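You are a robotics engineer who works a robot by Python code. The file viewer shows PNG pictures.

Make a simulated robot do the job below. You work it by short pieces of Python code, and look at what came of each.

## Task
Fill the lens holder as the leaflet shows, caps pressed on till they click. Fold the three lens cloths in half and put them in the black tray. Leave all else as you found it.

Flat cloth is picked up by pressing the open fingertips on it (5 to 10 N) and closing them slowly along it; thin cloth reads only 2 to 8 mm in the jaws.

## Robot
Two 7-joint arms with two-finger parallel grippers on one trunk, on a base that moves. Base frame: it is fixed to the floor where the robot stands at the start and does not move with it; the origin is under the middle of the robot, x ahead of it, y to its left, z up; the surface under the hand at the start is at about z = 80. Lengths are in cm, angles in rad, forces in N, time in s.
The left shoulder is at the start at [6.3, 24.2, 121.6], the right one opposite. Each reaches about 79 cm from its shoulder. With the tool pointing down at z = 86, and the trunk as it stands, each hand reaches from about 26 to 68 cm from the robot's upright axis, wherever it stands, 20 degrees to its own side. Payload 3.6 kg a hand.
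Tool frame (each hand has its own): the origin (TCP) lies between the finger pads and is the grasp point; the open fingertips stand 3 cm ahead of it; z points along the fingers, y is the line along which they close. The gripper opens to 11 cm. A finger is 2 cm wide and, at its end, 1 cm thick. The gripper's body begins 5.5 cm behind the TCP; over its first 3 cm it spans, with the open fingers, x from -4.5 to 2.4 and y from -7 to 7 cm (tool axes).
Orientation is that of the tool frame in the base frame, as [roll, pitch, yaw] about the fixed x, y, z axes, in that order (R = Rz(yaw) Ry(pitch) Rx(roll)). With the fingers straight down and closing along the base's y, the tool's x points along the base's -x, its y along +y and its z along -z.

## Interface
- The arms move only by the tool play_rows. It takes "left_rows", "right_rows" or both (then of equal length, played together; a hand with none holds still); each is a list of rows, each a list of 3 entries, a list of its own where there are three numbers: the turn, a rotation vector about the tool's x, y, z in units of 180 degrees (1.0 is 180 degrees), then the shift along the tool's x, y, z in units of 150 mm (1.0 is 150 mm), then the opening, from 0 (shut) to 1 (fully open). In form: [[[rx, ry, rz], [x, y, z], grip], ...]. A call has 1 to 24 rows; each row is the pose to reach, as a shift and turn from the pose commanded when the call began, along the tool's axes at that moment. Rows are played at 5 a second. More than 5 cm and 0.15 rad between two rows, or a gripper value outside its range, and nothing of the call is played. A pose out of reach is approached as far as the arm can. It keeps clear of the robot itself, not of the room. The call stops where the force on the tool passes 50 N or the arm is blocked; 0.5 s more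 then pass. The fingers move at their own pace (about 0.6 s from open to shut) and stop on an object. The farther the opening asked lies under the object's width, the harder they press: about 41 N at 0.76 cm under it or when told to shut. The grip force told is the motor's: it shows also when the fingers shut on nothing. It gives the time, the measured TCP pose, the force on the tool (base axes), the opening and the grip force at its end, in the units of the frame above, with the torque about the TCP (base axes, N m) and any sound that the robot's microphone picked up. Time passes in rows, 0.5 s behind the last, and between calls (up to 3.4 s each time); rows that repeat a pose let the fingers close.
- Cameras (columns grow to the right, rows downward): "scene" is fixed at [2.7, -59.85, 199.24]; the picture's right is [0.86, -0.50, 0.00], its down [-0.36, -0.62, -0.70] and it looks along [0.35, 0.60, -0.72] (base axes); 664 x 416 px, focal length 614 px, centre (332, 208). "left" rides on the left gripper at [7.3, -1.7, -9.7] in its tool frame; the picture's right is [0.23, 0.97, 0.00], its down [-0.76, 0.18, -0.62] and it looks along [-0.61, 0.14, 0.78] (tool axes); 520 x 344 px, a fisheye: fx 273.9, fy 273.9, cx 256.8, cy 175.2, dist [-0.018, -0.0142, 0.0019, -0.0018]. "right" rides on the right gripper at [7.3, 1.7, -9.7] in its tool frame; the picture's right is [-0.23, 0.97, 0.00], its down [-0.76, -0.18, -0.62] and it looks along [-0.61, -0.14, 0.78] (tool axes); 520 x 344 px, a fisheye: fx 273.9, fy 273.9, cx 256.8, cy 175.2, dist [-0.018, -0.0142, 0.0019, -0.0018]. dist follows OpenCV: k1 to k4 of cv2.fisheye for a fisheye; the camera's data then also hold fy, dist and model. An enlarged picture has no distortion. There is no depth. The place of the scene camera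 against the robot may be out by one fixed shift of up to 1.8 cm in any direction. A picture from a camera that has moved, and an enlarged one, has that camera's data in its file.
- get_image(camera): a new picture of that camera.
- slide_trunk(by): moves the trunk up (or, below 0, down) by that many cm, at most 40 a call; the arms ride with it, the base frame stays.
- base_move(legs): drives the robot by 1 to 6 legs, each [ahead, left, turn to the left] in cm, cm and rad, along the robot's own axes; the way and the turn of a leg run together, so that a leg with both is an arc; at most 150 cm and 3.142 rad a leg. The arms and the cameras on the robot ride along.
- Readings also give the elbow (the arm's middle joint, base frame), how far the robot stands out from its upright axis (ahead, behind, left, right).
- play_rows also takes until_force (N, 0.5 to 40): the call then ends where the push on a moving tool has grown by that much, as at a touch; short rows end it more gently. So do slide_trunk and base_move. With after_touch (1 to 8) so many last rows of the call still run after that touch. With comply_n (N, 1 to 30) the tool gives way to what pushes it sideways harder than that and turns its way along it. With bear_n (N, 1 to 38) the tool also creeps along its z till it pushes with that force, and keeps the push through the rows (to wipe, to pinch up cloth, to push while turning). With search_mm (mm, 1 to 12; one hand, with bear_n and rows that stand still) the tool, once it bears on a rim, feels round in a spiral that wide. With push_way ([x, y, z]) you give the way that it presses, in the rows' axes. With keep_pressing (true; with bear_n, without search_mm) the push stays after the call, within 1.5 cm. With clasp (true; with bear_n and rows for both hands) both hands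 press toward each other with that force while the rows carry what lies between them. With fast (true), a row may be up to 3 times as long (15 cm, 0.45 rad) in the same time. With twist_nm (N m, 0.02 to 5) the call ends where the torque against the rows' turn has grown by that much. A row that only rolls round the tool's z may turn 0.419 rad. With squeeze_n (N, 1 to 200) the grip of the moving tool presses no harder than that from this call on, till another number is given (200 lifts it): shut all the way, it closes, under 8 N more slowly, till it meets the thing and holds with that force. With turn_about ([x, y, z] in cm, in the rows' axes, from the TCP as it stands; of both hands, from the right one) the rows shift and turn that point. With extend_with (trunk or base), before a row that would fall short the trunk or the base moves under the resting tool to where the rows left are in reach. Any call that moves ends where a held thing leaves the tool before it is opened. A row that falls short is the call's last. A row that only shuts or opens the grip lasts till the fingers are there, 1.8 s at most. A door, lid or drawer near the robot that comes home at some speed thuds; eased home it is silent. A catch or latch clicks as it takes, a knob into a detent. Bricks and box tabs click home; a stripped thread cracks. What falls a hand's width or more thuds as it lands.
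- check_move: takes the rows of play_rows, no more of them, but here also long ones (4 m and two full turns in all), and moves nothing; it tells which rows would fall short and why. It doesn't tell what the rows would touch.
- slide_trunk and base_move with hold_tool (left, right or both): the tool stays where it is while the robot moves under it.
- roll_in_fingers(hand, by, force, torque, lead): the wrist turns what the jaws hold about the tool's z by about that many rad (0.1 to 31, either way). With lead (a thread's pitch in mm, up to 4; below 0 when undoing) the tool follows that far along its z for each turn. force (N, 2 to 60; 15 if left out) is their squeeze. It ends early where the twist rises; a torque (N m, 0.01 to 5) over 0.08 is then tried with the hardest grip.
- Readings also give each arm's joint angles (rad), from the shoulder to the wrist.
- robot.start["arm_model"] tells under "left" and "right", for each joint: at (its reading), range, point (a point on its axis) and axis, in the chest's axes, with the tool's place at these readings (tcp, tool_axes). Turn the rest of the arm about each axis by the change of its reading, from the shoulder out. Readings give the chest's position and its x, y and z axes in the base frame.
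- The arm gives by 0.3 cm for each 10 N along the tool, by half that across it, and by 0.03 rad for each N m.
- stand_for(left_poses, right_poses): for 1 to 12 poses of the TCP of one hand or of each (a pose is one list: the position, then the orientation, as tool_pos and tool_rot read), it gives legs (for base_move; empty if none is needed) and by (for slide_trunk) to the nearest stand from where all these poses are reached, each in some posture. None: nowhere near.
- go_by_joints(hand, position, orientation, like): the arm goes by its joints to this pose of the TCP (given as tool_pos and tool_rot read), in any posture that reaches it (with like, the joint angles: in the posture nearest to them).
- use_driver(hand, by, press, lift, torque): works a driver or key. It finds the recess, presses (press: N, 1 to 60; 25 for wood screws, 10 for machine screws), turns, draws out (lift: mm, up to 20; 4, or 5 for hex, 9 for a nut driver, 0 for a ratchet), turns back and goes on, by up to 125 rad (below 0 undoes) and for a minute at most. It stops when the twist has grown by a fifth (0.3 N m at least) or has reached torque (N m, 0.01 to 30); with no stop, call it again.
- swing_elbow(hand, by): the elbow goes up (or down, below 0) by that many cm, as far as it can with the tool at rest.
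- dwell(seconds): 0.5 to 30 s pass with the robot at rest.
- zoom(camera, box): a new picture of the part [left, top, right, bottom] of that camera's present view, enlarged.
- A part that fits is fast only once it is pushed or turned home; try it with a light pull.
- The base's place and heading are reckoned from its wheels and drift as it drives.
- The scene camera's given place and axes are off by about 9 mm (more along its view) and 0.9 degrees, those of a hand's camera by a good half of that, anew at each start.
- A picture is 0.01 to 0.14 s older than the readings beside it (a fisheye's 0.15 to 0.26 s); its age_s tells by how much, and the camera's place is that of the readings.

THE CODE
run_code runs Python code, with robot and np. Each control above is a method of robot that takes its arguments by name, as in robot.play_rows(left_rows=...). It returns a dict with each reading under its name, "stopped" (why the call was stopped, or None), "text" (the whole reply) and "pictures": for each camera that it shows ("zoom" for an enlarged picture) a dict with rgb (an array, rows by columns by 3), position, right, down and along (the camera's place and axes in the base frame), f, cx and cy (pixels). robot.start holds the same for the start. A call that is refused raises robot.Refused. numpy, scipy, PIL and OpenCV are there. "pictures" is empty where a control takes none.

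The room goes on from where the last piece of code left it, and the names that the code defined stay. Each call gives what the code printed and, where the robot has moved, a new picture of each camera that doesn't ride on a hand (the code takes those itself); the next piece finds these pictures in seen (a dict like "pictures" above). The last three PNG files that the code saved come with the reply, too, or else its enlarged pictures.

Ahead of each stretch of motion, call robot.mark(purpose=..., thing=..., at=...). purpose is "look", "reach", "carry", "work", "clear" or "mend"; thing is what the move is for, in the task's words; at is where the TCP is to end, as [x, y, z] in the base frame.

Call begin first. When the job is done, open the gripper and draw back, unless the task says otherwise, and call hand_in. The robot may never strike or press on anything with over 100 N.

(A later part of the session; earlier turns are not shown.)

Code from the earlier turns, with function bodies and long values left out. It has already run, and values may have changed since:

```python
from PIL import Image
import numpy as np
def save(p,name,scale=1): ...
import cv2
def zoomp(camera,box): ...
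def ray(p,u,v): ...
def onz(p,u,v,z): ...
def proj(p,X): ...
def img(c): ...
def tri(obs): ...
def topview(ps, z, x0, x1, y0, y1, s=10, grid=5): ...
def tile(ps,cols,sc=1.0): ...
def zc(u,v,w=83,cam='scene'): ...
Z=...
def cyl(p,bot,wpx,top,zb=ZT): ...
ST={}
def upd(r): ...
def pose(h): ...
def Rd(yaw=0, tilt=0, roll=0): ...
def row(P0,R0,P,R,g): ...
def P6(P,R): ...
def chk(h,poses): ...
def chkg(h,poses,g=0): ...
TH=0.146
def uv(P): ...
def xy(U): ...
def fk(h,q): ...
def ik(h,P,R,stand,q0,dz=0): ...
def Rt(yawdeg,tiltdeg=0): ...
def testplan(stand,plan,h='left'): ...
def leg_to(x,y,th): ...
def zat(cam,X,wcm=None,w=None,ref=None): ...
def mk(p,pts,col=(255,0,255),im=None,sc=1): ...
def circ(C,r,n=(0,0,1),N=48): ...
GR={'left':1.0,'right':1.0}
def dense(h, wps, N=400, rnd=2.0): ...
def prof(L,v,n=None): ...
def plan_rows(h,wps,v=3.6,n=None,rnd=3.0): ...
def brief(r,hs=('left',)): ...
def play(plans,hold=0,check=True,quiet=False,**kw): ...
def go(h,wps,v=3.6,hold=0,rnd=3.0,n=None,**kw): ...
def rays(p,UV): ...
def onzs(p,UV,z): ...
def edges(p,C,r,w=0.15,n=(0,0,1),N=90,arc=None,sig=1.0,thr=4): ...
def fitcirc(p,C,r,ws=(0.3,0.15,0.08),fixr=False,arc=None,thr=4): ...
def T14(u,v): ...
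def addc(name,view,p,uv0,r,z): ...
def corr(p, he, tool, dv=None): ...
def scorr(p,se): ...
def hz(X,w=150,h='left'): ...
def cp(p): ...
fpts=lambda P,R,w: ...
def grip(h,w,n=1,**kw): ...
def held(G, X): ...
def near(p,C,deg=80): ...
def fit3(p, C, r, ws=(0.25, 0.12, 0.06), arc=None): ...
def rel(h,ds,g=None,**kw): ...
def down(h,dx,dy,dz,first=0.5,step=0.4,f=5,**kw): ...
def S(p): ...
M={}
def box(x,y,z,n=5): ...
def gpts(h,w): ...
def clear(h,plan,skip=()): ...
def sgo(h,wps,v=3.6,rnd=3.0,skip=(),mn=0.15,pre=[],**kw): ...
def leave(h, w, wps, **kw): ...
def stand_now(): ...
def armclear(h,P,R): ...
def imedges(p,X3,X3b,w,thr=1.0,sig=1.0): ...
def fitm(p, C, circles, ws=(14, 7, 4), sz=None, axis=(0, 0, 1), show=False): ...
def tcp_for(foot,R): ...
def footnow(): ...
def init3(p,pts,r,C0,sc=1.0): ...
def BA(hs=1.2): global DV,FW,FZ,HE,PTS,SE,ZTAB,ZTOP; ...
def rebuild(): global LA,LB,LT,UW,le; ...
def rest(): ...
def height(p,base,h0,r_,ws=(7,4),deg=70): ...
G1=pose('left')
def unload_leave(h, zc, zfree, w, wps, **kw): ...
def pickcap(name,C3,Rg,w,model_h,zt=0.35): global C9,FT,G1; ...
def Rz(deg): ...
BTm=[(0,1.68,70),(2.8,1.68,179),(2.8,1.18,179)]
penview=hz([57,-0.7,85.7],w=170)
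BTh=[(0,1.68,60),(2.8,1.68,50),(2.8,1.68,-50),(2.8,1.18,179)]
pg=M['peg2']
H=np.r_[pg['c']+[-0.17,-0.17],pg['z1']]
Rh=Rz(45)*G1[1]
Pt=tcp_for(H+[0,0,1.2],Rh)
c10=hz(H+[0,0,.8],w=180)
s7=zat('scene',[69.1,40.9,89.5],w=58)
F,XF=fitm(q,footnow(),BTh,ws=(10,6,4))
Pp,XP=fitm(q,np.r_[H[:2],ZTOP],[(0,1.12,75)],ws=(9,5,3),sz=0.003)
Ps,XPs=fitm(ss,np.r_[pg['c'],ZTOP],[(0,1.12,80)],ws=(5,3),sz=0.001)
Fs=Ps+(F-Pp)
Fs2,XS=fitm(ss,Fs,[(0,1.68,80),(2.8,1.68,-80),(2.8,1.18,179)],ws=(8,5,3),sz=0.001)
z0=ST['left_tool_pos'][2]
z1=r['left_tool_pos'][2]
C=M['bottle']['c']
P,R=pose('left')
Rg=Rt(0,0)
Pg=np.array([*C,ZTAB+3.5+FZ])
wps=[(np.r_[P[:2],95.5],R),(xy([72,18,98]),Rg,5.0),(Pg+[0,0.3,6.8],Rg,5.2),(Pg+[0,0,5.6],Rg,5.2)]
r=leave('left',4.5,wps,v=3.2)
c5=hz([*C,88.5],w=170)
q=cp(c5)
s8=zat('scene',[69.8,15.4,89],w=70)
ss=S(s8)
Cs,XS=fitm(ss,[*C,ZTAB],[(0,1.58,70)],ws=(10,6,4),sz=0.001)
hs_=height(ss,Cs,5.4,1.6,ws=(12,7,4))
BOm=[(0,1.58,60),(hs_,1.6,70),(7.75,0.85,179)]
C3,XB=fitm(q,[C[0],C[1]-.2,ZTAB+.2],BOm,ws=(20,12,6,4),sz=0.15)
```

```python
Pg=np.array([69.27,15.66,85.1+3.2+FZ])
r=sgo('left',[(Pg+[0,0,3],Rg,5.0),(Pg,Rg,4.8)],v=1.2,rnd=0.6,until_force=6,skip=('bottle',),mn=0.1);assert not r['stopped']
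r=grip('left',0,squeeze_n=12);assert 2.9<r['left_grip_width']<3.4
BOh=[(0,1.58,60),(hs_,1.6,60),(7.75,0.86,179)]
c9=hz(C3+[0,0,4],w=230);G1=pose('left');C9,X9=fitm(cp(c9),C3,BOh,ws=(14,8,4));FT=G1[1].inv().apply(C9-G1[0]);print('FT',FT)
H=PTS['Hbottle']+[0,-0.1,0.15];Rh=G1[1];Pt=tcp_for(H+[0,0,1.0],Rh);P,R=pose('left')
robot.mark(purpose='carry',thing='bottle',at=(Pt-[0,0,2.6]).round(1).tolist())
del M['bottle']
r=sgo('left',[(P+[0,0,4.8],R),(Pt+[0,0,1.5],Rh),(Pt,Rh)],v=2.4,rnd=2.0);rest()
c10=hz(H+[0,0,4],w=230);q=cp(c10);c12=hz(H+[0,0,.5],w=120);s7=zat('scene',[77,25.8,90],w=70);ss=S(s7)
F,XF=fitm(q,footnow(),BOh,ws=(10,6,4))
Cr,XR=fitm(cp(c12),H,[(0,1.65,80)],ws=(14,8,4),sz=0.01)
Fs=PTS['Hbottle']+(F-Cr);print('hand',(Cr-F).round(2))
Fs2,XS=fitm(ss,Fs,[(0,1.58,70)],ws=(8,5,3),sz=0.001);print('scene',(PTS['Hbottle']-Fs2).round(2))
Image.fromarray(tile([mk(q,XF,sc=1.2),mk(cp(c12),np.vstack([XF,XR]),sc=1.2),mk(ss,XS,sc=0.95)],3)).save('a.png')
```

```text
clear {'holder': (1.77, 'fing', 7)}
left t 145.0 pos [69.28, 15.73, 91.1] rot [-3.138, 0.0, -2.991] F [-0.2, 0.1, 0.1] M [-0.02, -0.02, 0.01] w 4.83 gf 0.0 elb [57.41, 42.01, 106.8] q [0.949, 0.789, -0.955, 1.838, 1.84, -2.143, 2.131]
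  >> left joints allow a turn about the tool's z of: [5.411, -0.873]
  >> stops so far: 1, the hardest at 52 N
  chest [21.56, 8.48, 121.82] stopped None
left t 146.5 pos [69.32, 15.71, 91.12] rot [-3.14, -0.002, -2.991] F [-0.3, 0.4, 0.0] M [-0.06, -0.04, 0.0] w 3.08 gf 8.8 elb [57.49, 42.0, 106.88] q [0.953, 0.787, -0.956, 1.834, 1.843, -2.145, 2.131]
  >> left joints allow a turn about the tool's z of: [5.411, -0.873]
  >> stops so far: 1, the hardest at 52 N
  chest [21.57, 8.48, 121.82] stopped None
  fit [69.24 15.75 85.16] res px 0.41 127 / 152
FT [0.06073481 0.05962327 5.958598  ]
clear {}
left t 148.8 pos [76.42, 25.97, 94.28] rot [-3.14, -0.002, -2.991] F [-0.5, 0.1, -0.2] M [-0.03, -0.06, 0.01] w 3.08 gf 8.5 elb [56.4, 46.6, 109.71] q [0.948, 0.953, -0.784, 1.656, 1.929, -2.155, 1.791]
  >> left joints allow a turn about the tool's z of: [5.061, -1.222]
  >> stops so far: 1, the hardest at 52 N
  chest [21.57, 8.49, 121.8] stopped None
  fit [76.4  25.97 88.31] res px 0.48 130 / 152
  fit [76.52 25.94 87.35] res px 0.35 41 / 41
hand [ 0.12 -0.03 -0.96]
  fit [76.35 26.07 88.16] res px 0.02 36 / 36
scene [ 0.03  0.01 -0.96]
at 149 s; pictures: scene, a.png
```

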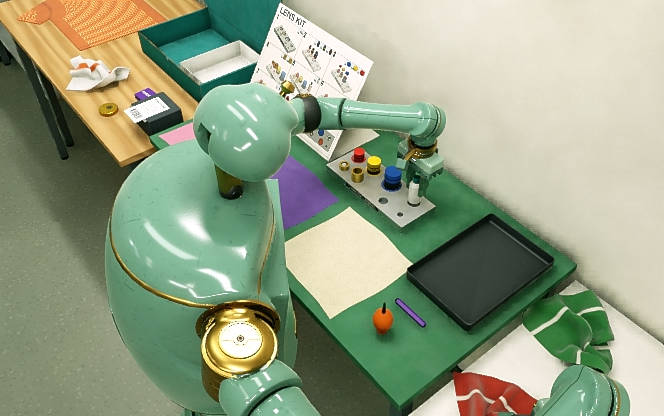

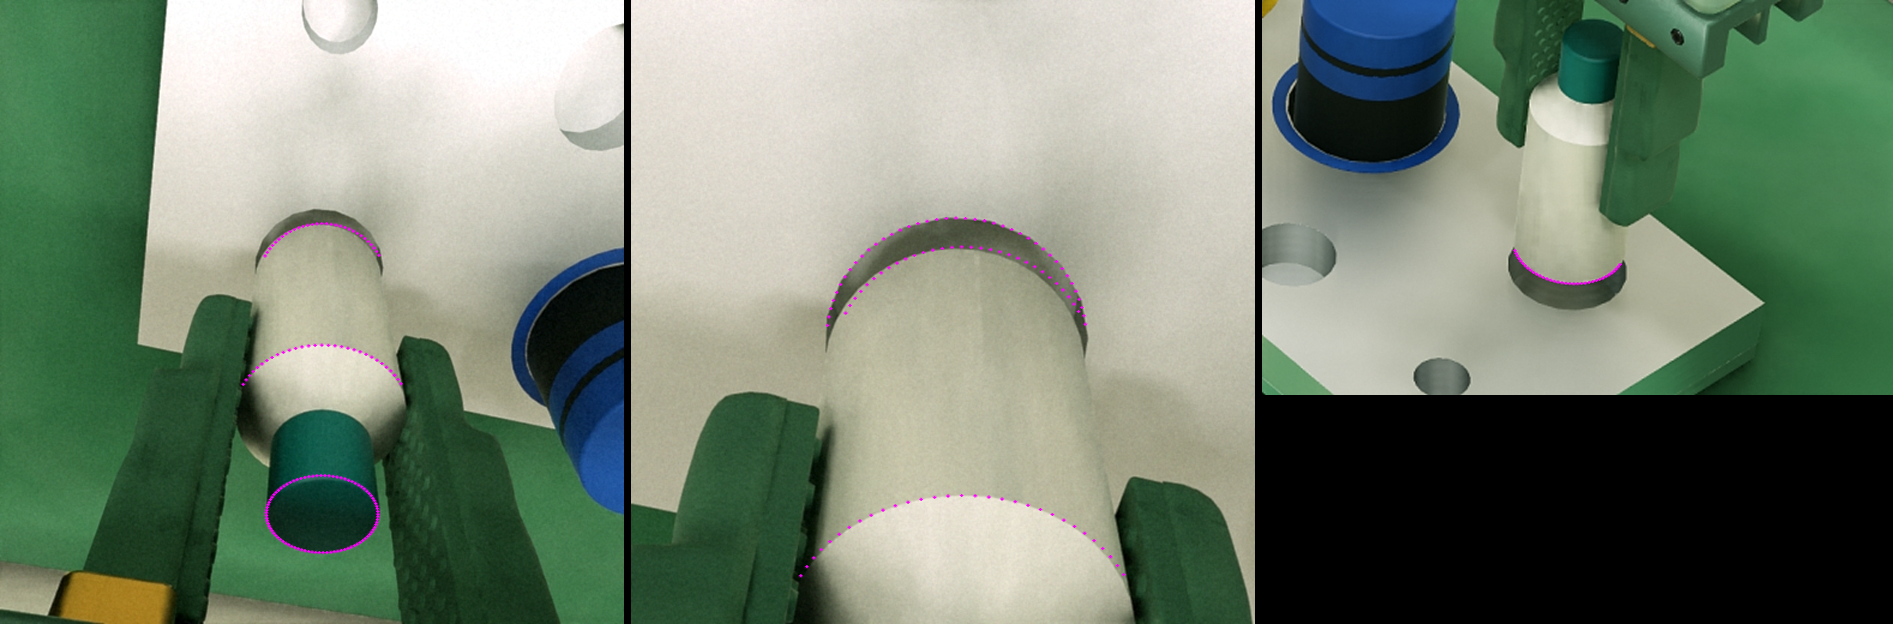

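```python
z0=ST['left_tool_pos'][2]
r=down('left',0.06,0.0,2.9,first=0.5,step=0.35,f=4);z1=r['left_tool_pos'][2];print('sank',z0-z1)
assert z0-z1>2.25
M['bottle']=dict(c=PTS['Hbottle'][:2],r=1.6,z0=ZTOP,z1=ZTOP-1.57+5.9);M['bottlecap']=dict(c=PTS['Hbottle'][:2],r=0.9,z0=ZTOP,z1=ZTOP-1.57+7.8)
C=M['blower']['c'];P,R=pose('left')
Rg=Rt(-60,0);Pg=np.array([C[0]-.25,C[1]-.25,ZTAB+.3+2.9+FZ])
robot.mark(purpose='reach',thing='blower',at=Pg.round(1).tolist())
wps=[(np.r_[P[:2],98.5],R),(xy([62,1,100.5]),Rt(-35),6.0),(Pg+[0.4,0.3,9],Rg,6.4),(Pg+[0,0,6.0],Rg,6.4)]
r=leave('left',4.6,wps,v=3.6);rest()
c5=hz([*C,89.5],w=210);q=cp(c5);s8=zat('scene',[49.5,-1,89.5],w=90);ss=S(s8)
prof_=[(0,1.17),(1.7,1.17),(2.8,1.9),(4.2,2.22),(5.7,1.9),(6.8,0.55),(9.94,0.22)]
def wire(F,pr): return np.vstack([circ(np.array(F)+[0,0,h_],r_) for h_,r_ in pr])
Image.fromarray(tile([mk(q,wire([C[0]-.25,C[1]-.25,ZTAB+.3],prof_),sc=1.4),mk(S(Z['blower']),wire([*C,ZTAB],prof_),sc=1.7)],2)).save('a.png')
```

```text
left t 151.8 pos [76.45, 25.9, 91.82] rot [-3.14, 0.0, -2.991] F [0.0, 0.2, -0.7] M [-0.04, 0.0, 0.01] w 3.08 gf 8.9 elb [56.02, 46.29, 108.62] q [0.895, 0.932, -0.777, 1.628, 1.847, -2.087, 1.733]
  >> left joints allow a turn about the tool's z of: [4.887, -1.222]
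  >> stops so far: 1, the hardest at 52 N
  >> stopped in row 9 (left hand): the force on the tool changed by as much as was asked; the commanded pose now lies on the row's line, as far along as the tool got
  chest [21.55, 8.48, 121.8] stopped stopped in row 9 (left hand): the force on the tool changed by as much as was asked; the commanded pose now lies on the row's line, as far along as the tool got
sank 2.410000000000011
clear {'bottle': (0.54, 'fing', 2), 'bottlecap': (1.24, 'fing', 4), 'blower': (2.0, 'fing', 49), 'nozzle': (2.09, 'fing', 43), 'holder': (2.22, 'fing', 0), 'bluelens': (2.68, 'fing', 0)}
left t 156.1 pos [48.96, -0.95, 96.75] rot [3.138, 0.0, 2.235] F [-0.5, 0.1, 0.1] M [-0.02, -0.07, 0.01] w 6.31 gf 0.0 elb [59.79, 24.49, 107.51] q [1.19, 0.255, -1.306, 2.073, 2.131, -2.447, 2.114]
  >> left joints allow a turn about the tool's z of: [5.236, -1.047]
  >> stops so far: 1, the hardest at 52 N
  chest [21.54, 8.47, 121.87] stopped None
at 157 s; pictures: scene
```

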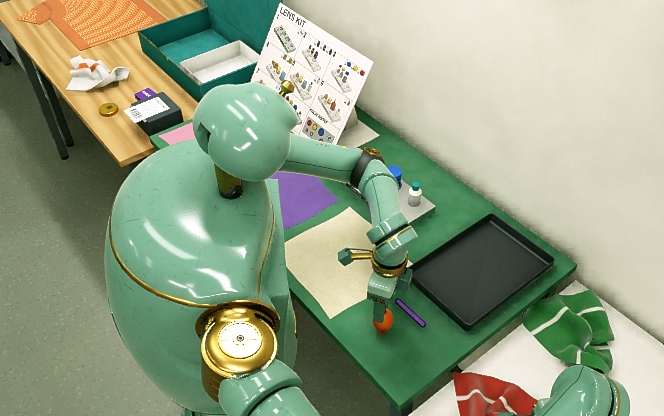

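View /workdir/runs/start0/a.png

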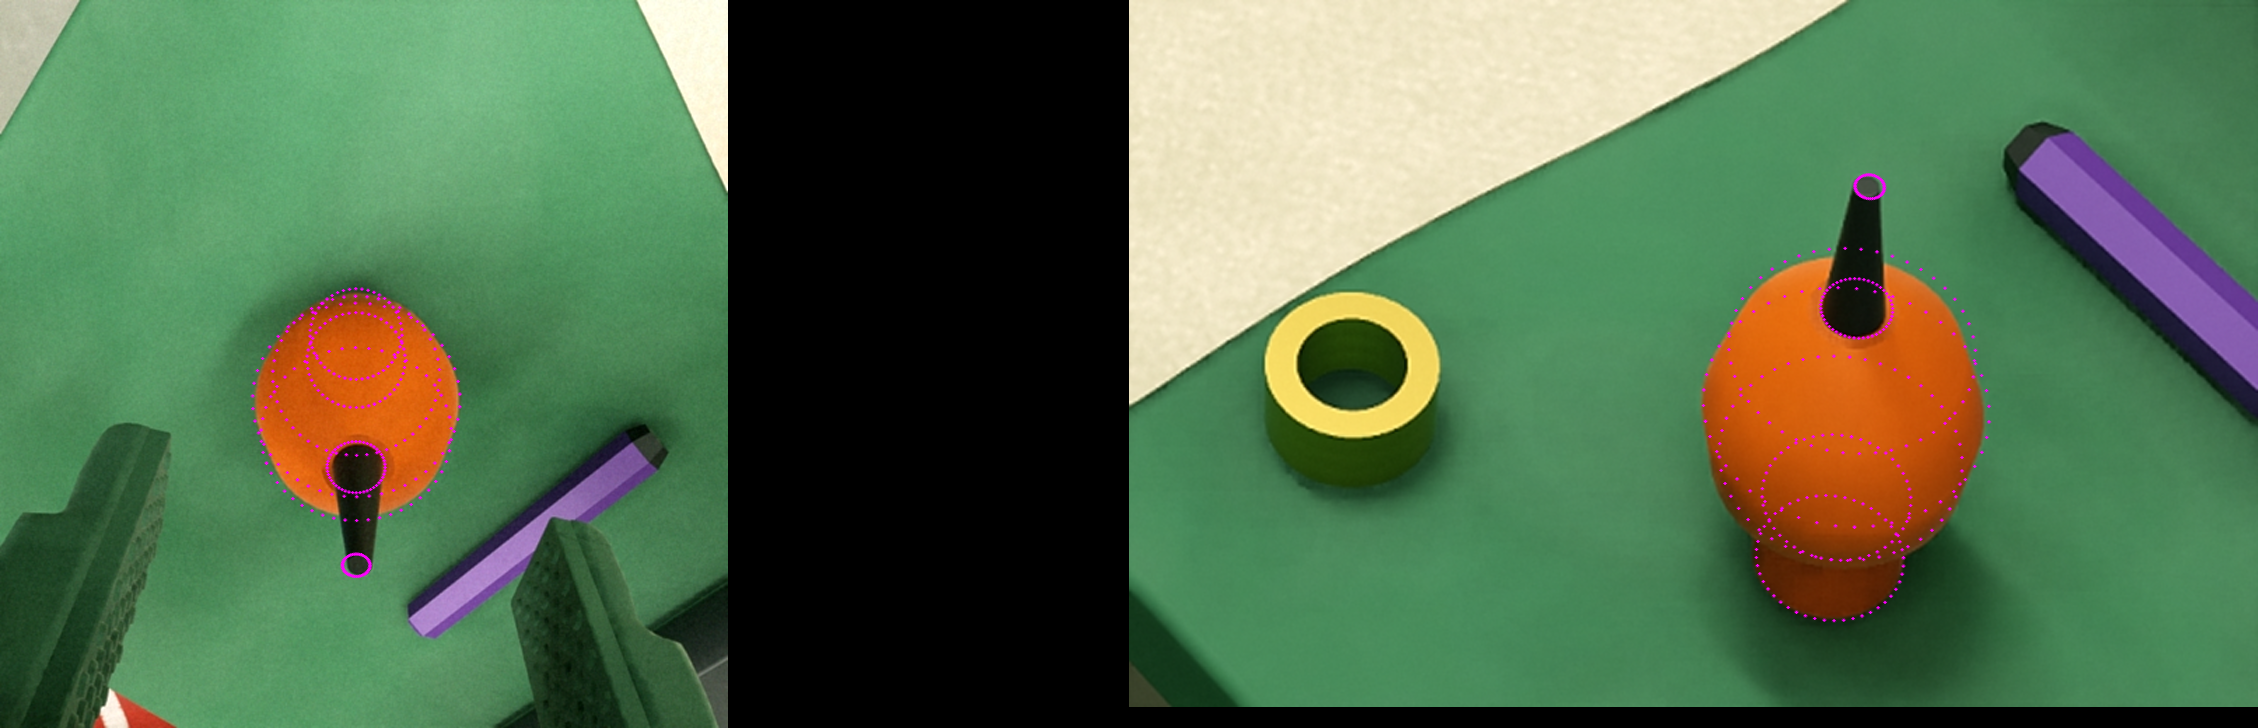

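```python
def show(im,name='a.png'):
    im=Image.fromarray(im)
    if max(im.size)>1900: k=1900/max(im.size);im=im.resize((int(im.width*k),int(im.height*k)),Image.LANCZOS)
    im.save(name)
penview2=hz([57,-0.9,85.7],w=150)
F0=np.array([C[0]-.25,C[1]-.25,ZTAB+.3])
r=sgo('left',[(Pg+[0,0,3],Rg,6.2),(Pg,Rg,6.0)],v=1.2,rnd=0.6,until_force=6,skip=('blower','nozzle'),mn=0.1);assert not r['stopped']
r=grip('left',0,squeeze_n=14);assert 3.6<r['left_grip_width']<4.6
G1=pose('left');c9=hz(F0+[0,0,5],w=250);FT=G1[1].inv().apply(F0-G1[0]);print(FT)
prof_=[(0,1.17),(4.2,2.15),(6.8,0.55),(9.94,0.2)]
H=PTS['Hblower']+[-0.1,-0.15,0.1];Rh=Rz(60)*G1[1];Pt=tcp_for(H+[0,0,1.0],Rh);P,R=pose('left')
robot.mark(purpose='carry',thing='blower',at=(Pt-[0,0,2.6]).round(1).tolist())
del M['blower'],M['nozzle']
r=sgo('left',[(P+[0.4,0.4,4.5],R),(xy([60,1,97]),Rz(20)*R),(xy([68,15,97.5]),Rz(48)*R),(Pt+[-0.3,-0.2,2.5],Rh),(Pt,Rh)],v=3.4,rnd=3);rest()
c10=hz(H+[0,0,5],w=250);q=cp(c10);c12=hz(H+[0,0,.5],w=110);s7=zat('scene',[70.5,30.3,91],w=80);ss=S(s7)
F=footnow()
show(tile([mk(cp(c9),wire(F0,prof_),sc=1.3),mk(q,wire(F,prof_),sc=1.3),mk(cp(c12),np.vstack([wire(F,prof_),circ(H,1.26)]),sc=1.3),mk(ss,np.vstack([wire(F-H+PTS['Hblower'],prof_),circ(PTS['Hblower'],1.26)]),sc=1.3)],2))
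```

```text
clear {}
left t 159.5 pos [49.06, -1.05, 90.71] rot [-3.138, -0.009, 2.239] F [0.0, 0.0, 0.0] M [-0.01, -0.01, 0.01] w 6.0 gf 0.0 elb [56.9, 25.8, 102.4] q [1.0, 0.258, -1.293, 2.004, 1.897, -2.41, 1.957]
  >> left joints allow a turn about the tool's z of: [5.061, -1.047]
  >> stops so far: 1, the hardest at 52 N
  chest [21.56, 8.46, 121.76] stopped None
left t 162.2 pos [49.03, -1.0, 90.78] rot [3.141, -0.005, 2.239] F [0.5, -0.4, 1.3] M [0.01, -0.09, 0.01] w 3.72 gf 11.1 elb [57.08, 25.8, 102.58] q [1.007, 0.26, -1.3, 2.007, 1.897, -2.409, 1.962]
  >> left joints allow a turn about the tool's z of: [5.061, -1.047]
  >> stops so far: 1, the hardest at 52 N
  chest [21.55, 8.46, 121.76] stopped None
[-0.0332618  -0.01349976  5.70199855]
clear {}
left t 165.8 pos [69.78, 30.42, 93.78] rot [-3.138, -0.009, -2.999] F [-0.4, -0.1, -0.1] M [0.0, -0.05, 0.0] w 3.72 gf 11.2 elb [51.89, 53.2, 113.3] q [0.794, 1.232, -0.798, 1.955, 1.927, -1.929, 1.766]
  >> left joints allow a turn about the tool's z of: [5.061, -1.222]
  >> stops so far: 1, the hardest at 52 N
  chest [21.55, 8.51, 121.86] stopped None
at 166 s; pictures: scene, a.png
```

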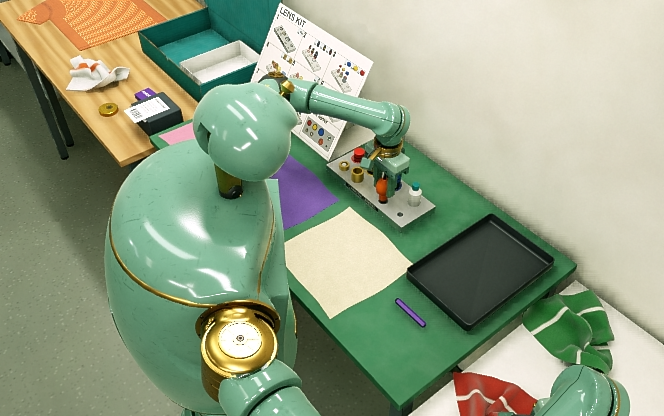

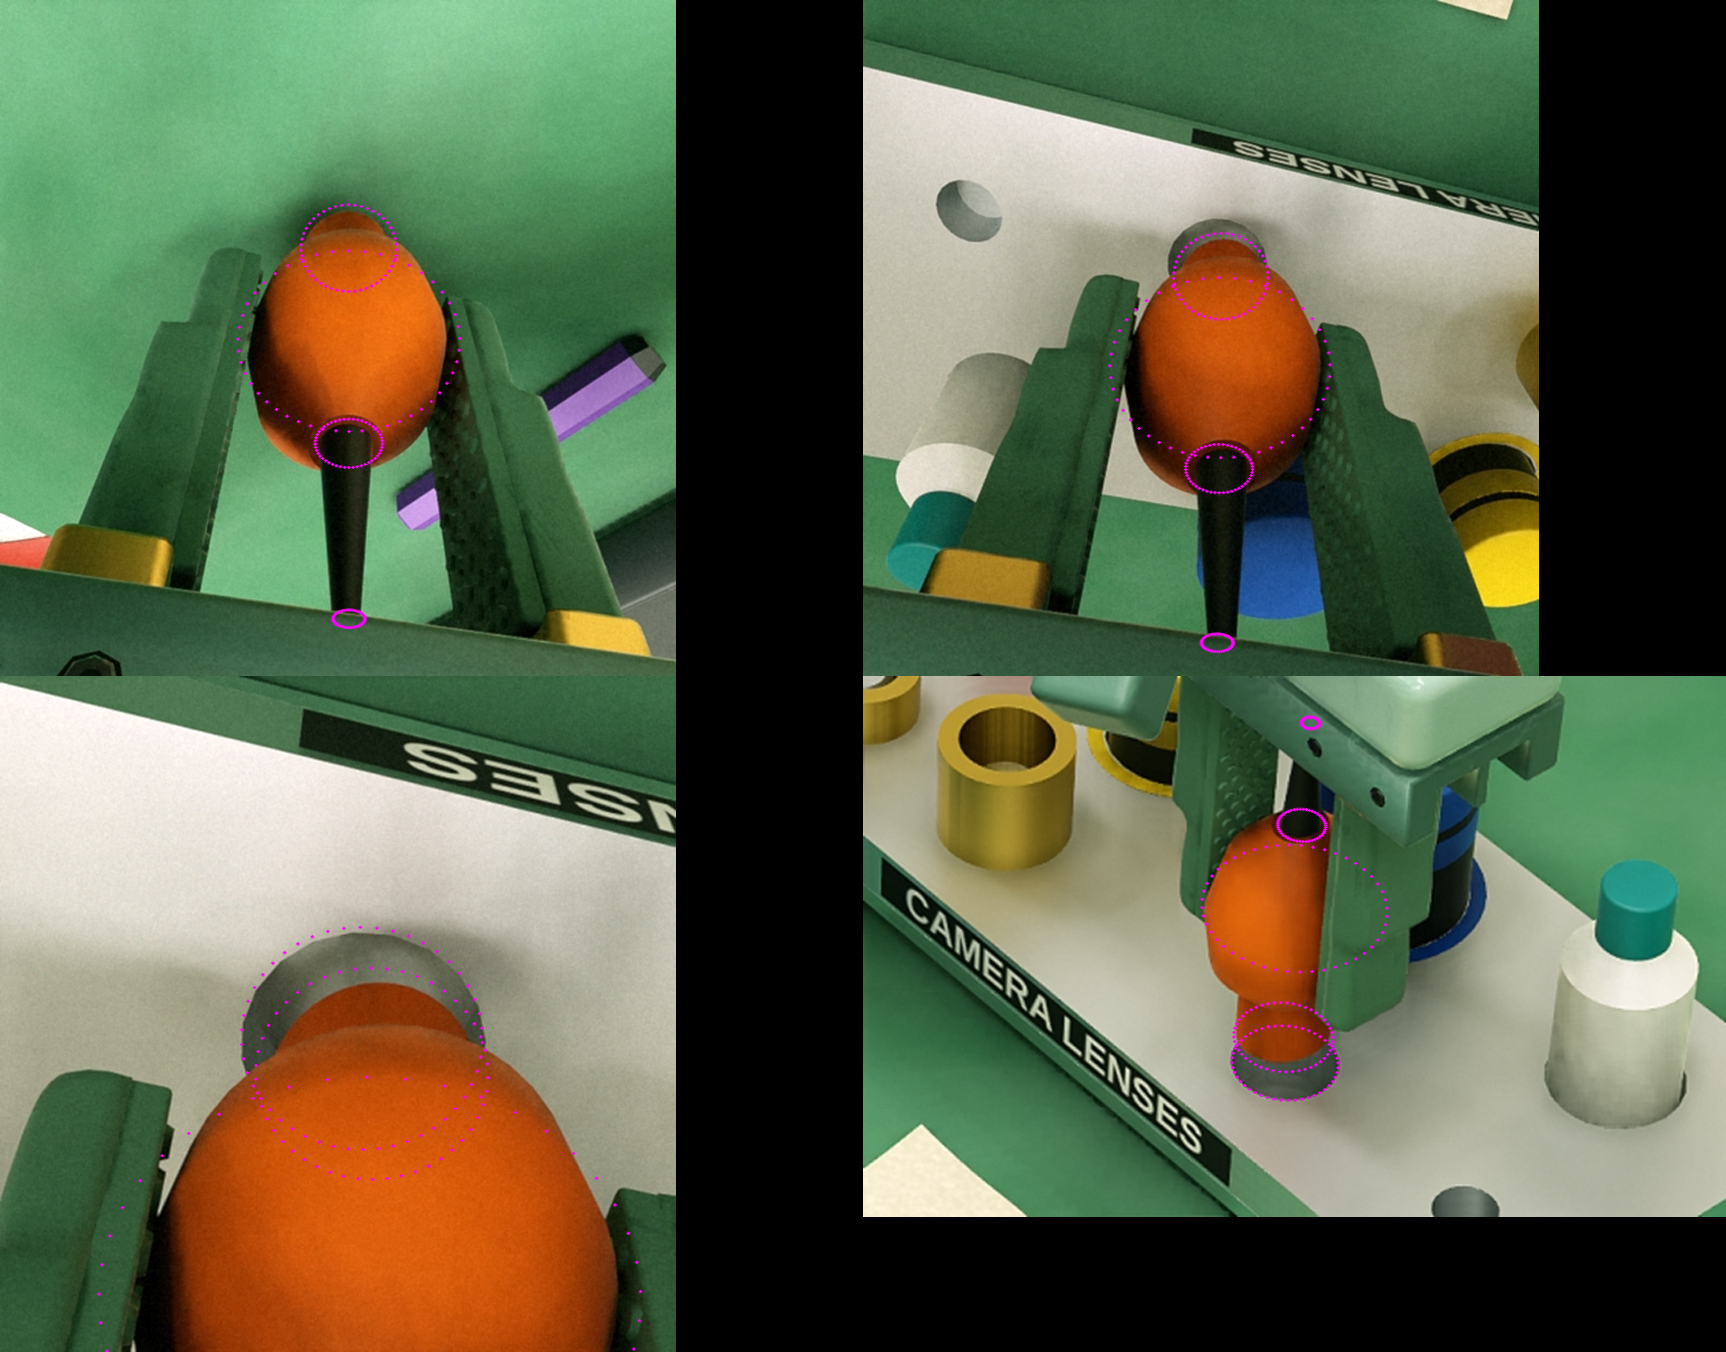

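```python
q2=cp(c12)
Cr,XR=fitm(q2,H,[(0,1.26,100)],ws=(10,6,4),sz=0.05)
F2,XF=fitm(q2,F+[0.12,0.05,0],[(0,1.13,45)],ws=(8,5,3),sz=0.003)
print('hand',(Cr-F2).round(2))
Fs2,XS=fitm(ss,PTS['Hblower']+(F2-Cr),[(0,1.13,55)],ws=(8,5,3),sz=0.001);print('scene',(PTS['Hblower']-Fs2).round(2))
s10=zat('scene',[70.5,30.3,88.5],w=40)
show(tile([mk(q2,np.vstack([XR,XF]),sc=1.4),mk(S(s10),np.vstack([XS,circ(PTS['Hblower'],1.26)]),sc=1.3)],2))
```

```text
fit [69.84 30.31 87.31] res px 0.5 50 / 51
  fit [69.85 30.49 88.09] res px 0.79 21 / 23
hand [-0.01 -0.18 -0.77]
  fit [69.94 30.83 87.97] res px 0.05 28 / 28
scene [-0.04 -0.41 -0.77]
at 166 s; pictures: a.png
```

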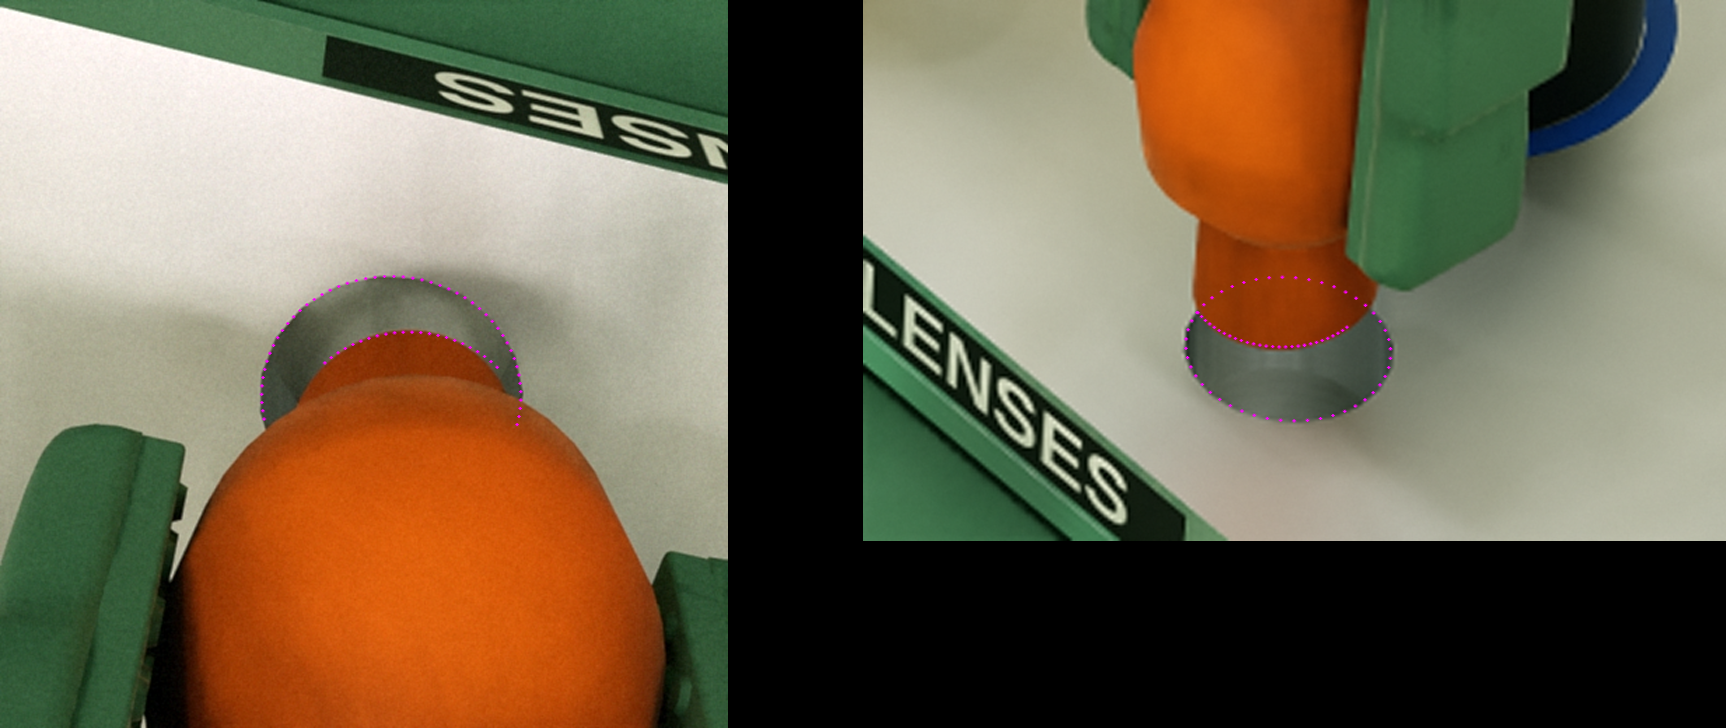

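```python
z0=ST['left_tool_pos'][2]
r=down('left',0.03,-0.16,2.8,first=0.45,step=0.3,f=4);z1=r['left_tool_pos'][2];print('sank',z0-z1);rest()
c11=hz(H+[0,0,2],w=200);s9=zat('scene',[70.5,30.3,88.5],w=50)
pv=cp(penview2)
show(tile([cv2.resize(c11['rgb'],None,fx=1.1,fy=1.1),cv2.resize(s9['rgb'],None,fx=1.1,fy=1.1),cv2.resize(penview2['rgb'],None,fx=1.4,fy=1.4),cv2.resize(penview['rgb'],None,fx=1.4,fy=1.4)],2))
```

```text
left t 169.0 pos [69.74, 30.23, 91.33] rot [-3.138, -0.009, -2.999] F [-0.9, 0.6, 2.1] M [-0.03, -0.03, 0.01] w 3.72 gf 11.4 elb [51.8, 52.9, 112.2] q [0.749, 1.204, -0.808, 1.925, 1.848, -1.868, 1.728]
  >> left joints allow a turn about the tool's z of: [4.887, -1.222]
  >> stops so far: 1, the hardest at 52 N
  >> stopped in row 10 (left hand): the force on the tool changed by as much as was asked; the commanded pose now lies on the row's line, as far along as the tool got
  chest [21.52, 8.51, 121.86] stopped stopped in row 10 (left hand): the force on the tool changed by as much as was asked; the commanded pose now lies on the row's line, as far along as the tool got
sank 2.460000000000008
at 169 s; pictures: scene, a.png
```

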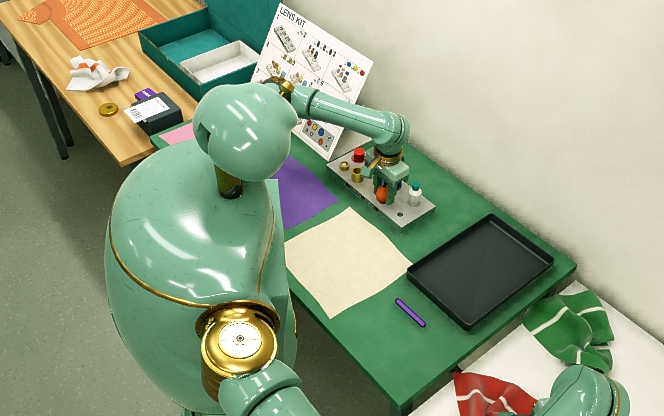

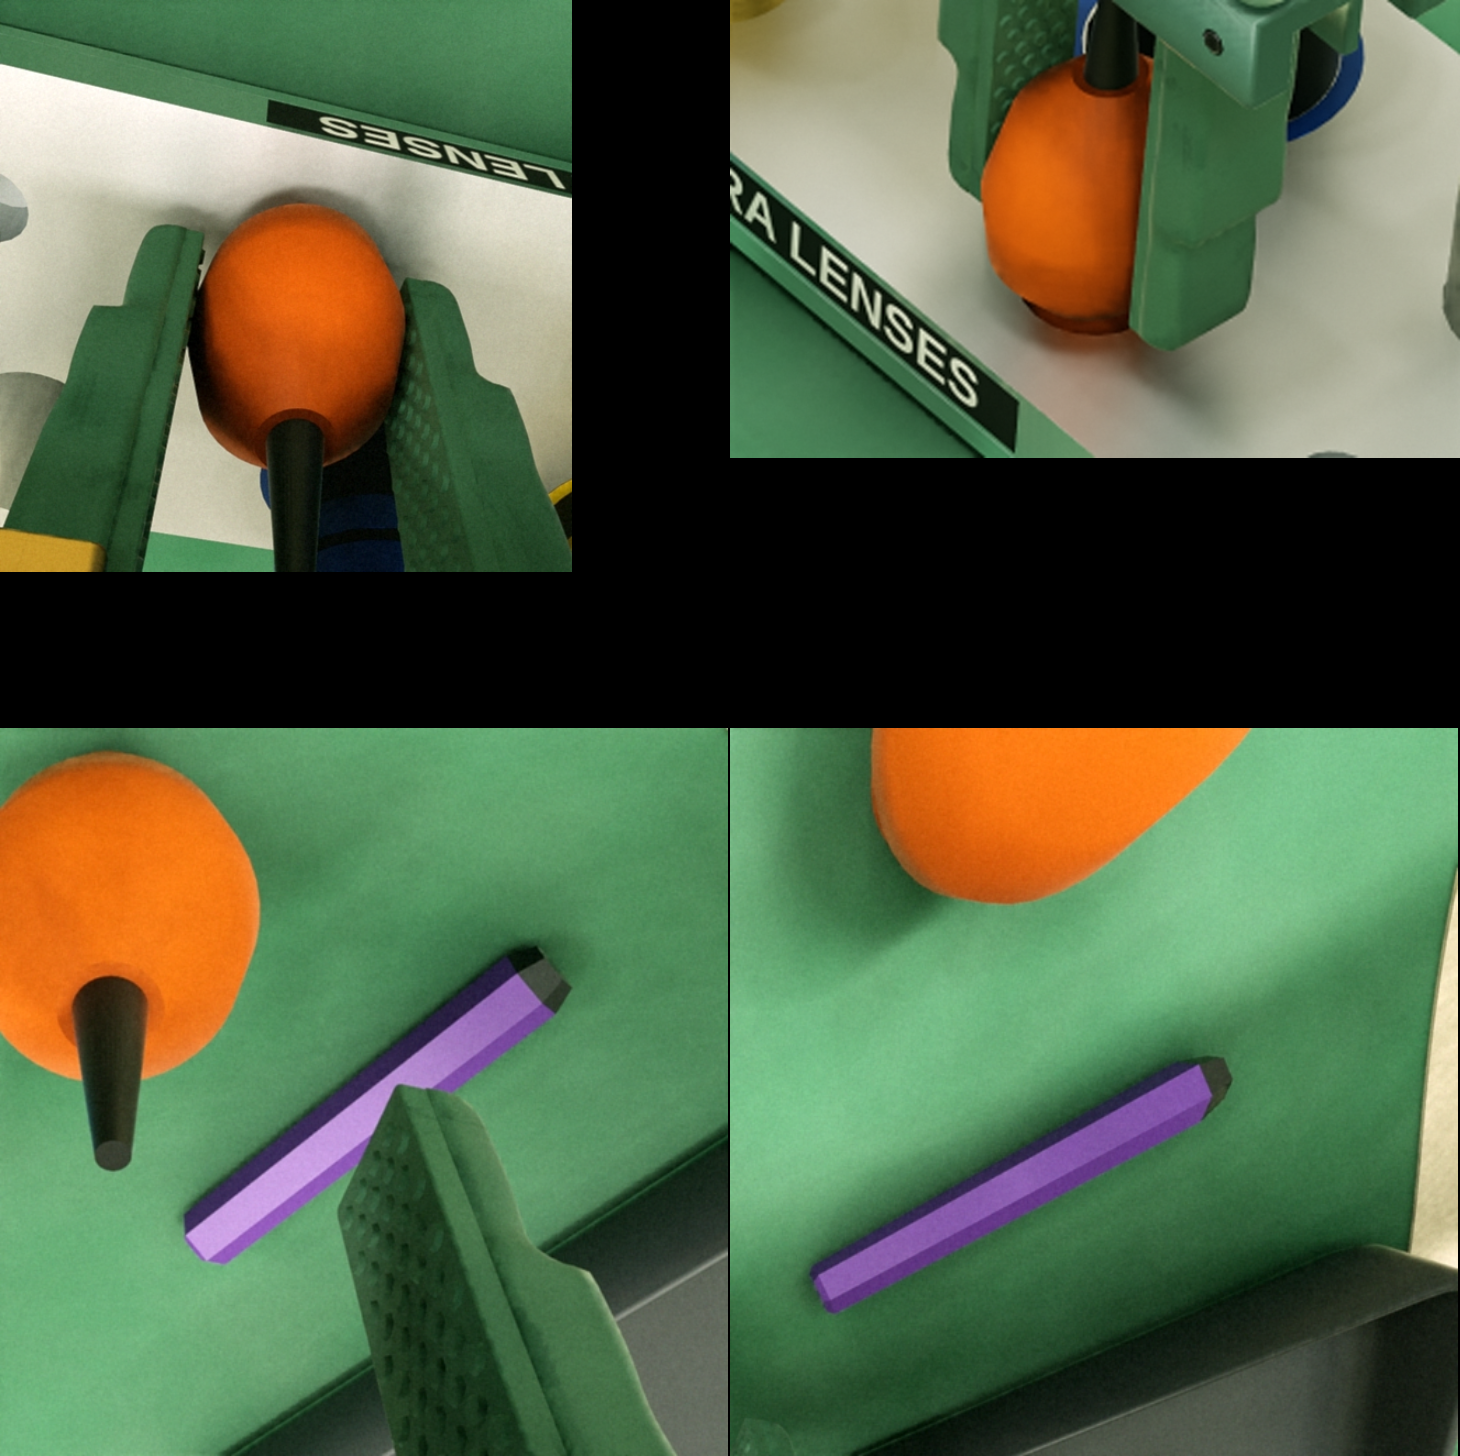

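```python
M['blower']=dict(c=PTS['Hblower'][:2],r=2.2,z0=ZTOP,z1=ZTOP-1.57+6.6);M['nozzle']=dict(c=PTS['Hblower'][:2],r=0.6,z0=ZTOP,z1=ZTOP-1.57+10.1)
zt=85.1
pa=onz(pv,*T14(197,1250-728),zt+1.2);pb=onz(pv,*T14(529,982-728),zt+1.2);print(pa,pb,np.linalg.norm(pb-pa),uv(pa),uv(pb))
pdir=(pb-pa)/np.linalg.norm(pb-pa);pyaw=np.degrees(np.arctan2(-pdir[1],-pdir[0])-TH);print(pyaw)
AL=40
Rg=Rt(pyaw,AL);gp=pa-0.25*pdir+6.3*pdir;gp[2]=zt+0.12
Pg=gp-Rg.apply([1.0,0,FZ]);print('Pg',Pg,uv(Pg))
Rf=Rt(-160,-(90-AL));foot=pa-0.25*pdir;foot[2]=zt+0.65;FTp=Rg.inv().apply(foot-Pg);print(FTp,Rf.apply(Rg.inv().apply(pdir)))
Pf=PTS['Hpen']+[0,0,1]-Rf.apply(FTp);print(uv(Pf))
P,R=pose('left')
w1=[(np.r_[P[:2],99.8],R),(xy([66,8,101]),Rt(-40,10),3.5),(Pg+[0,0.5,7],Rg,3.2),(Pg+[0,0,3],Rg,3.2)]
w2=[(Pg,Rg),(Pg+[0,0,6],Rg),(xy([62,0,101]),Rt(-125,-5)),(Pf+[-1,-1,3],Rf),(Pf,Rf),(Pf-[0,0,2.6],Rf)]
GR['left']=5.6/11;pl=plan_rows('left',w1+w2,1.0);clear('left',pl);GR['left']=0
qq=np.array(ST['left_joint angles'])
for i in range(0,len(pl),9):
    qq,e,pts=ik('left',pl[i][0],pl[i][1],stand_now(),qq);print(i,'%.2f'%e,qq.round(2),'elbow',uv(pts[3]).round(0),'wrist',uv(pts[5]).round(0))
print(chkg('left',[(a[0],a[1]) for a in w1+w2]))
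```

```text
[57.15418957 -4.93302633 86.3       ] [55.64656787  3.3007711  86.3       ] 8.370683562758646 [ 55.82845564 -13.19544145  86.3       ] [55.53474184 -4.82991245 86.3       ]
-87.98917066193516
Pg [55.87925849  2.0299434  88.00171467] [55.58007446 -6.12107198 88.00171467]
[-4.16675742e+00 -1.26702231e-15  6.43572937e+00] [4.59440482e-17 4.33879701e-17 1.00000000e+00]
[71.4967758  12.90040195 95.52688892]
clear {'blower': (0.42, 'fing', 0), 'table': (1.32, 'fing', 66), 'nozzle': (1.45, 'fing', 11), 'holder': (1.72, 'fing', 0), 'bluelens': (2.65, 'fing', 0)}
0 0.00 [ 0.76  1.21 -0.81  1.94  1.86 -1.88  1.75] elbow [ 59.  45. 112.] wrist [ 74.  20. 111.]
9 0.00 [ 0.97  1.25 -0.82  2.02  2.13 -2.1   1.9 ] elbow [ 60.  45. 115.] wrist [ 73.  19. 119.]
18 0.00 [ 1.    1.15 -0.84  2.15  2.08 -2.15  1.83] elbow [ 62.  43. 114.] wrist [ 69.  15. 119.]
27 0.00 [ 1.03  1.02 -0.87  2.24  2.04 -2.22  1.77] elbow [ 63.  39. 112.] wrist [ 65.  11. 120.]
36 0.00 [ 0.92  0.9  -0.82  2.33  1.84 -2.14  1.56] elbow [ 63.  37. 108.] wrist [ 61.  10. 118.]
45 0.00 [ 0.75  0.8  -0.78  2.38  1.57 -1.96  1.24] elbow [ 61.  35. 104.] wrist [ 58.   9. 115.]
54 0.00 [ 0.63  0.71 -0.79  2.37  1.32 -1.73  0.87] elbow [ 58.  34. 101.] wrist [ 56.   8. 112.]
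63 0.00 [ 0.5   0.64 -0.85  2.26  1.1  -1.46  0.53] elbow [55. 34. 98.] wrist [ 55.   6. 106.]
72 0.00 [ 0.55  0.65 -0.84  2.3   1.16 -1.52  0.59] elbow [56. 34. 99.] wrist [ 55.   6. 108.]
81 0.00 [ 0.83  0.68 -0.93  2.26  1.54 -1.8   0.61] elbow [ 61.  31. 103.] wrist [ 58.   4. 113.]
90 0.00 [ 1.08  0.68 -1.06  2.18  1.87 -2.04  0.6 ] elbow [ 65.  29. 108.] wrist [ 60.   2. 117.]
99 0.00 [ 1.32  0.66 -1.22  2.09  2.15 -2.26  0.58] elbow [ 67.  27. 113.] wrist [ 61.  -0. 119.]
108 0.00 [ 1.45  0.68 -1.38  2.1   2.24 -2.43  0.55] elbow [ 67.  27. 116.] wrist [ 60.  -1. 119.]
117 0.00 [ 1.48  0.74 -1.51  2.19  2.17 -2.6   0.51] elbow [ 67.  29. 117.] wrist [ 59.   1. 117.]
126 0.00 [ 1.46  0.82 -1.62  2.28  2.02 -2.77  0.46] elbow [ 67.  32. 116.] wrist [ 57.   4. 113.]
135 0.00 [ 1.3   0.92 -1.65  2.28  1.56 -2.66  0.15] elbow [ 65.  35. 113.] wrist [ 58.   8. 108.]
every row is in reach
at 169 s; pictures: scene
```

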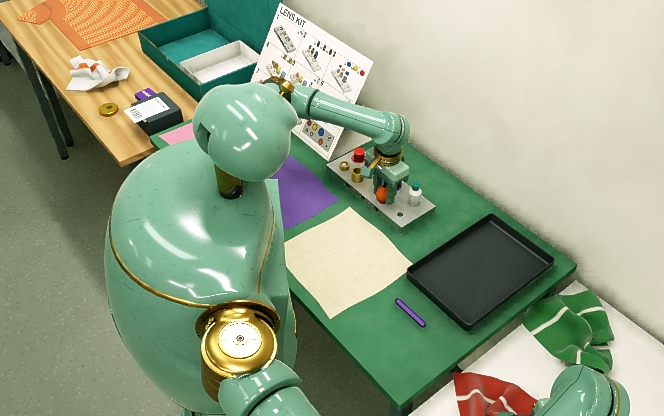

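```python
robot.mark(purpose='reach',thing='pen',at=Pg.round(1).tolist())
r=leave('left',5.8,w1,v=3.6);rest()
c5=hz((pa+pb)/2,w=260);q=cp(c5)
def penwire(foot,d,L=9.0,r_=0.69,roll=0):
    d=np.array(d)/np.linalg.norm(d);a=np.cross(d,[0,0,1.]) if abs(d[2])<.9 else np.cross(d,[0,1.,0]);a/=np.linalg.norm(a);b=np.cross(a,d)
    return np.array([foot+t*d+r_*(np.cos(k*np.pi/3+roll)*a+np.sin(k*np.pi/3+roll)*b) for t in np.linspace(.25,L-.6,25) for k in range(6)])
P,R=pose('left');s9=zat('scene',[73,33,89],w=130)
show(tile([mk(q,fpts(P,R,ST['left_grip_width']),(0,255,255),mk(q,penwire(foot,pdir),sc=1.7),1.7),cv2.resize(s9['rgb'],None,fx=1.3,fy=1.3)],2))
```

```text
clear {'blower': (0.52, 'fing', 0), 'nozzle': (1.47, 'fing', 11), 'holder': (1.72, 'fing', 0), 'bluelens': (2.65, 'fing', 0)}
left t 175.4 pos [56.01, 1.94, 91.0] rot [3.138, 0.698, 1.752] F [-1.9, 0.2, -0.4] M [-0.06, -0.19, 0.16] w 3.33 gf 0.1 elb [47.41, 40.61, 96.2] q [0.414, 0.578, -0.738, 2.253, 1.114, -1.525, 0.464]
  >> left joints allow a turn about the tool's z of: [4.887, -2.793]
  >> stops so far: 1, the hardest at 52 N
  chest [21.55, 8.5, 121.84] stopped None
at 176 s; pictures: scene, a.png
```

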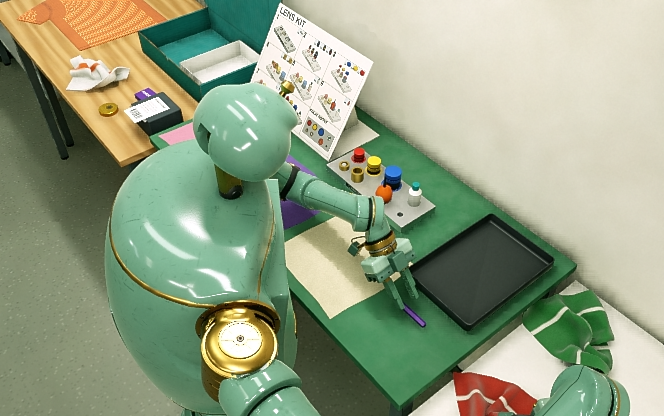

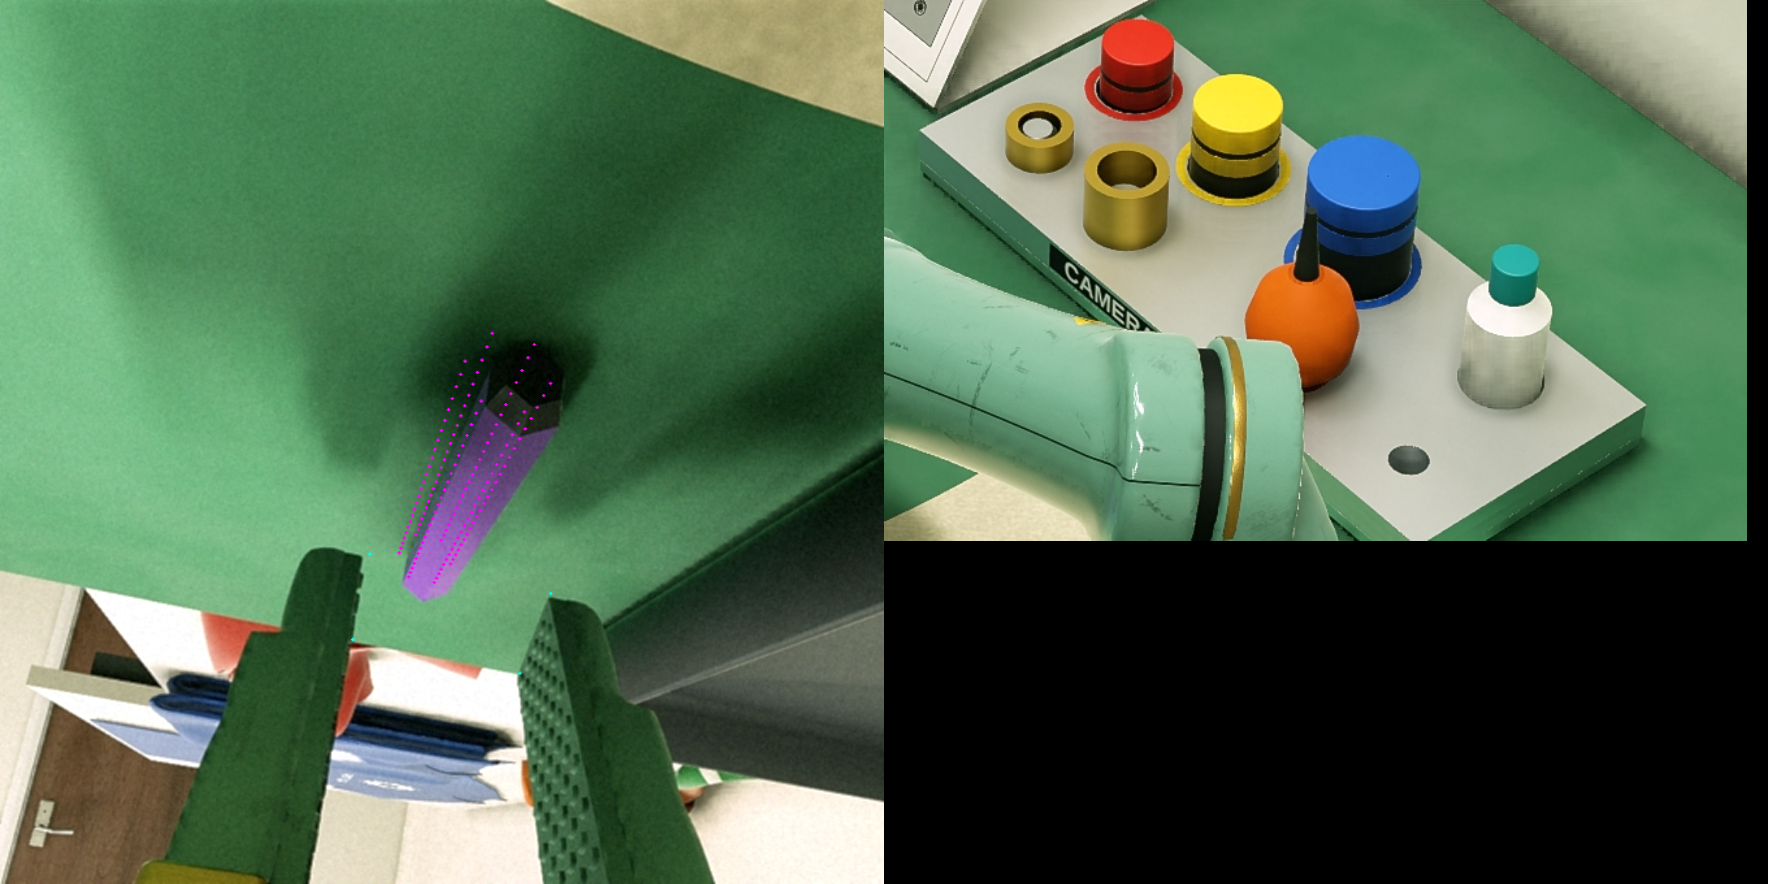

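```python
def Tk(u,v,k): return ((u+.5)/k-.5,(v+.5)/k-.5)
for z in (86.2,86.3,86.5):
    a_=onz(q,*Tk(434,598,1.7),z);b_=onz(q,*Tk(540,431,1.7),z);print(z,uv(a_).round(2),uv(b_).round(2))
s10=zat('scene',[57,-1,86],w=70);show(tile([mk(S(s10),penwire(foot+[.25,.25,-.3],pdir),sc=1.5)],1))
```

```text
86.2 [ 56.51 -14.85  86.2 ] [56.35 -5.65 86.2 ]
86.3 [ 56.46 -14.56  86.3 ] [56.31 -5.5  86.3 ]
86.5 [ 56.37 -13.98  86.5 ] [56.23 -5.19 86.5 ]
at 176 s; pictures: a.png
```

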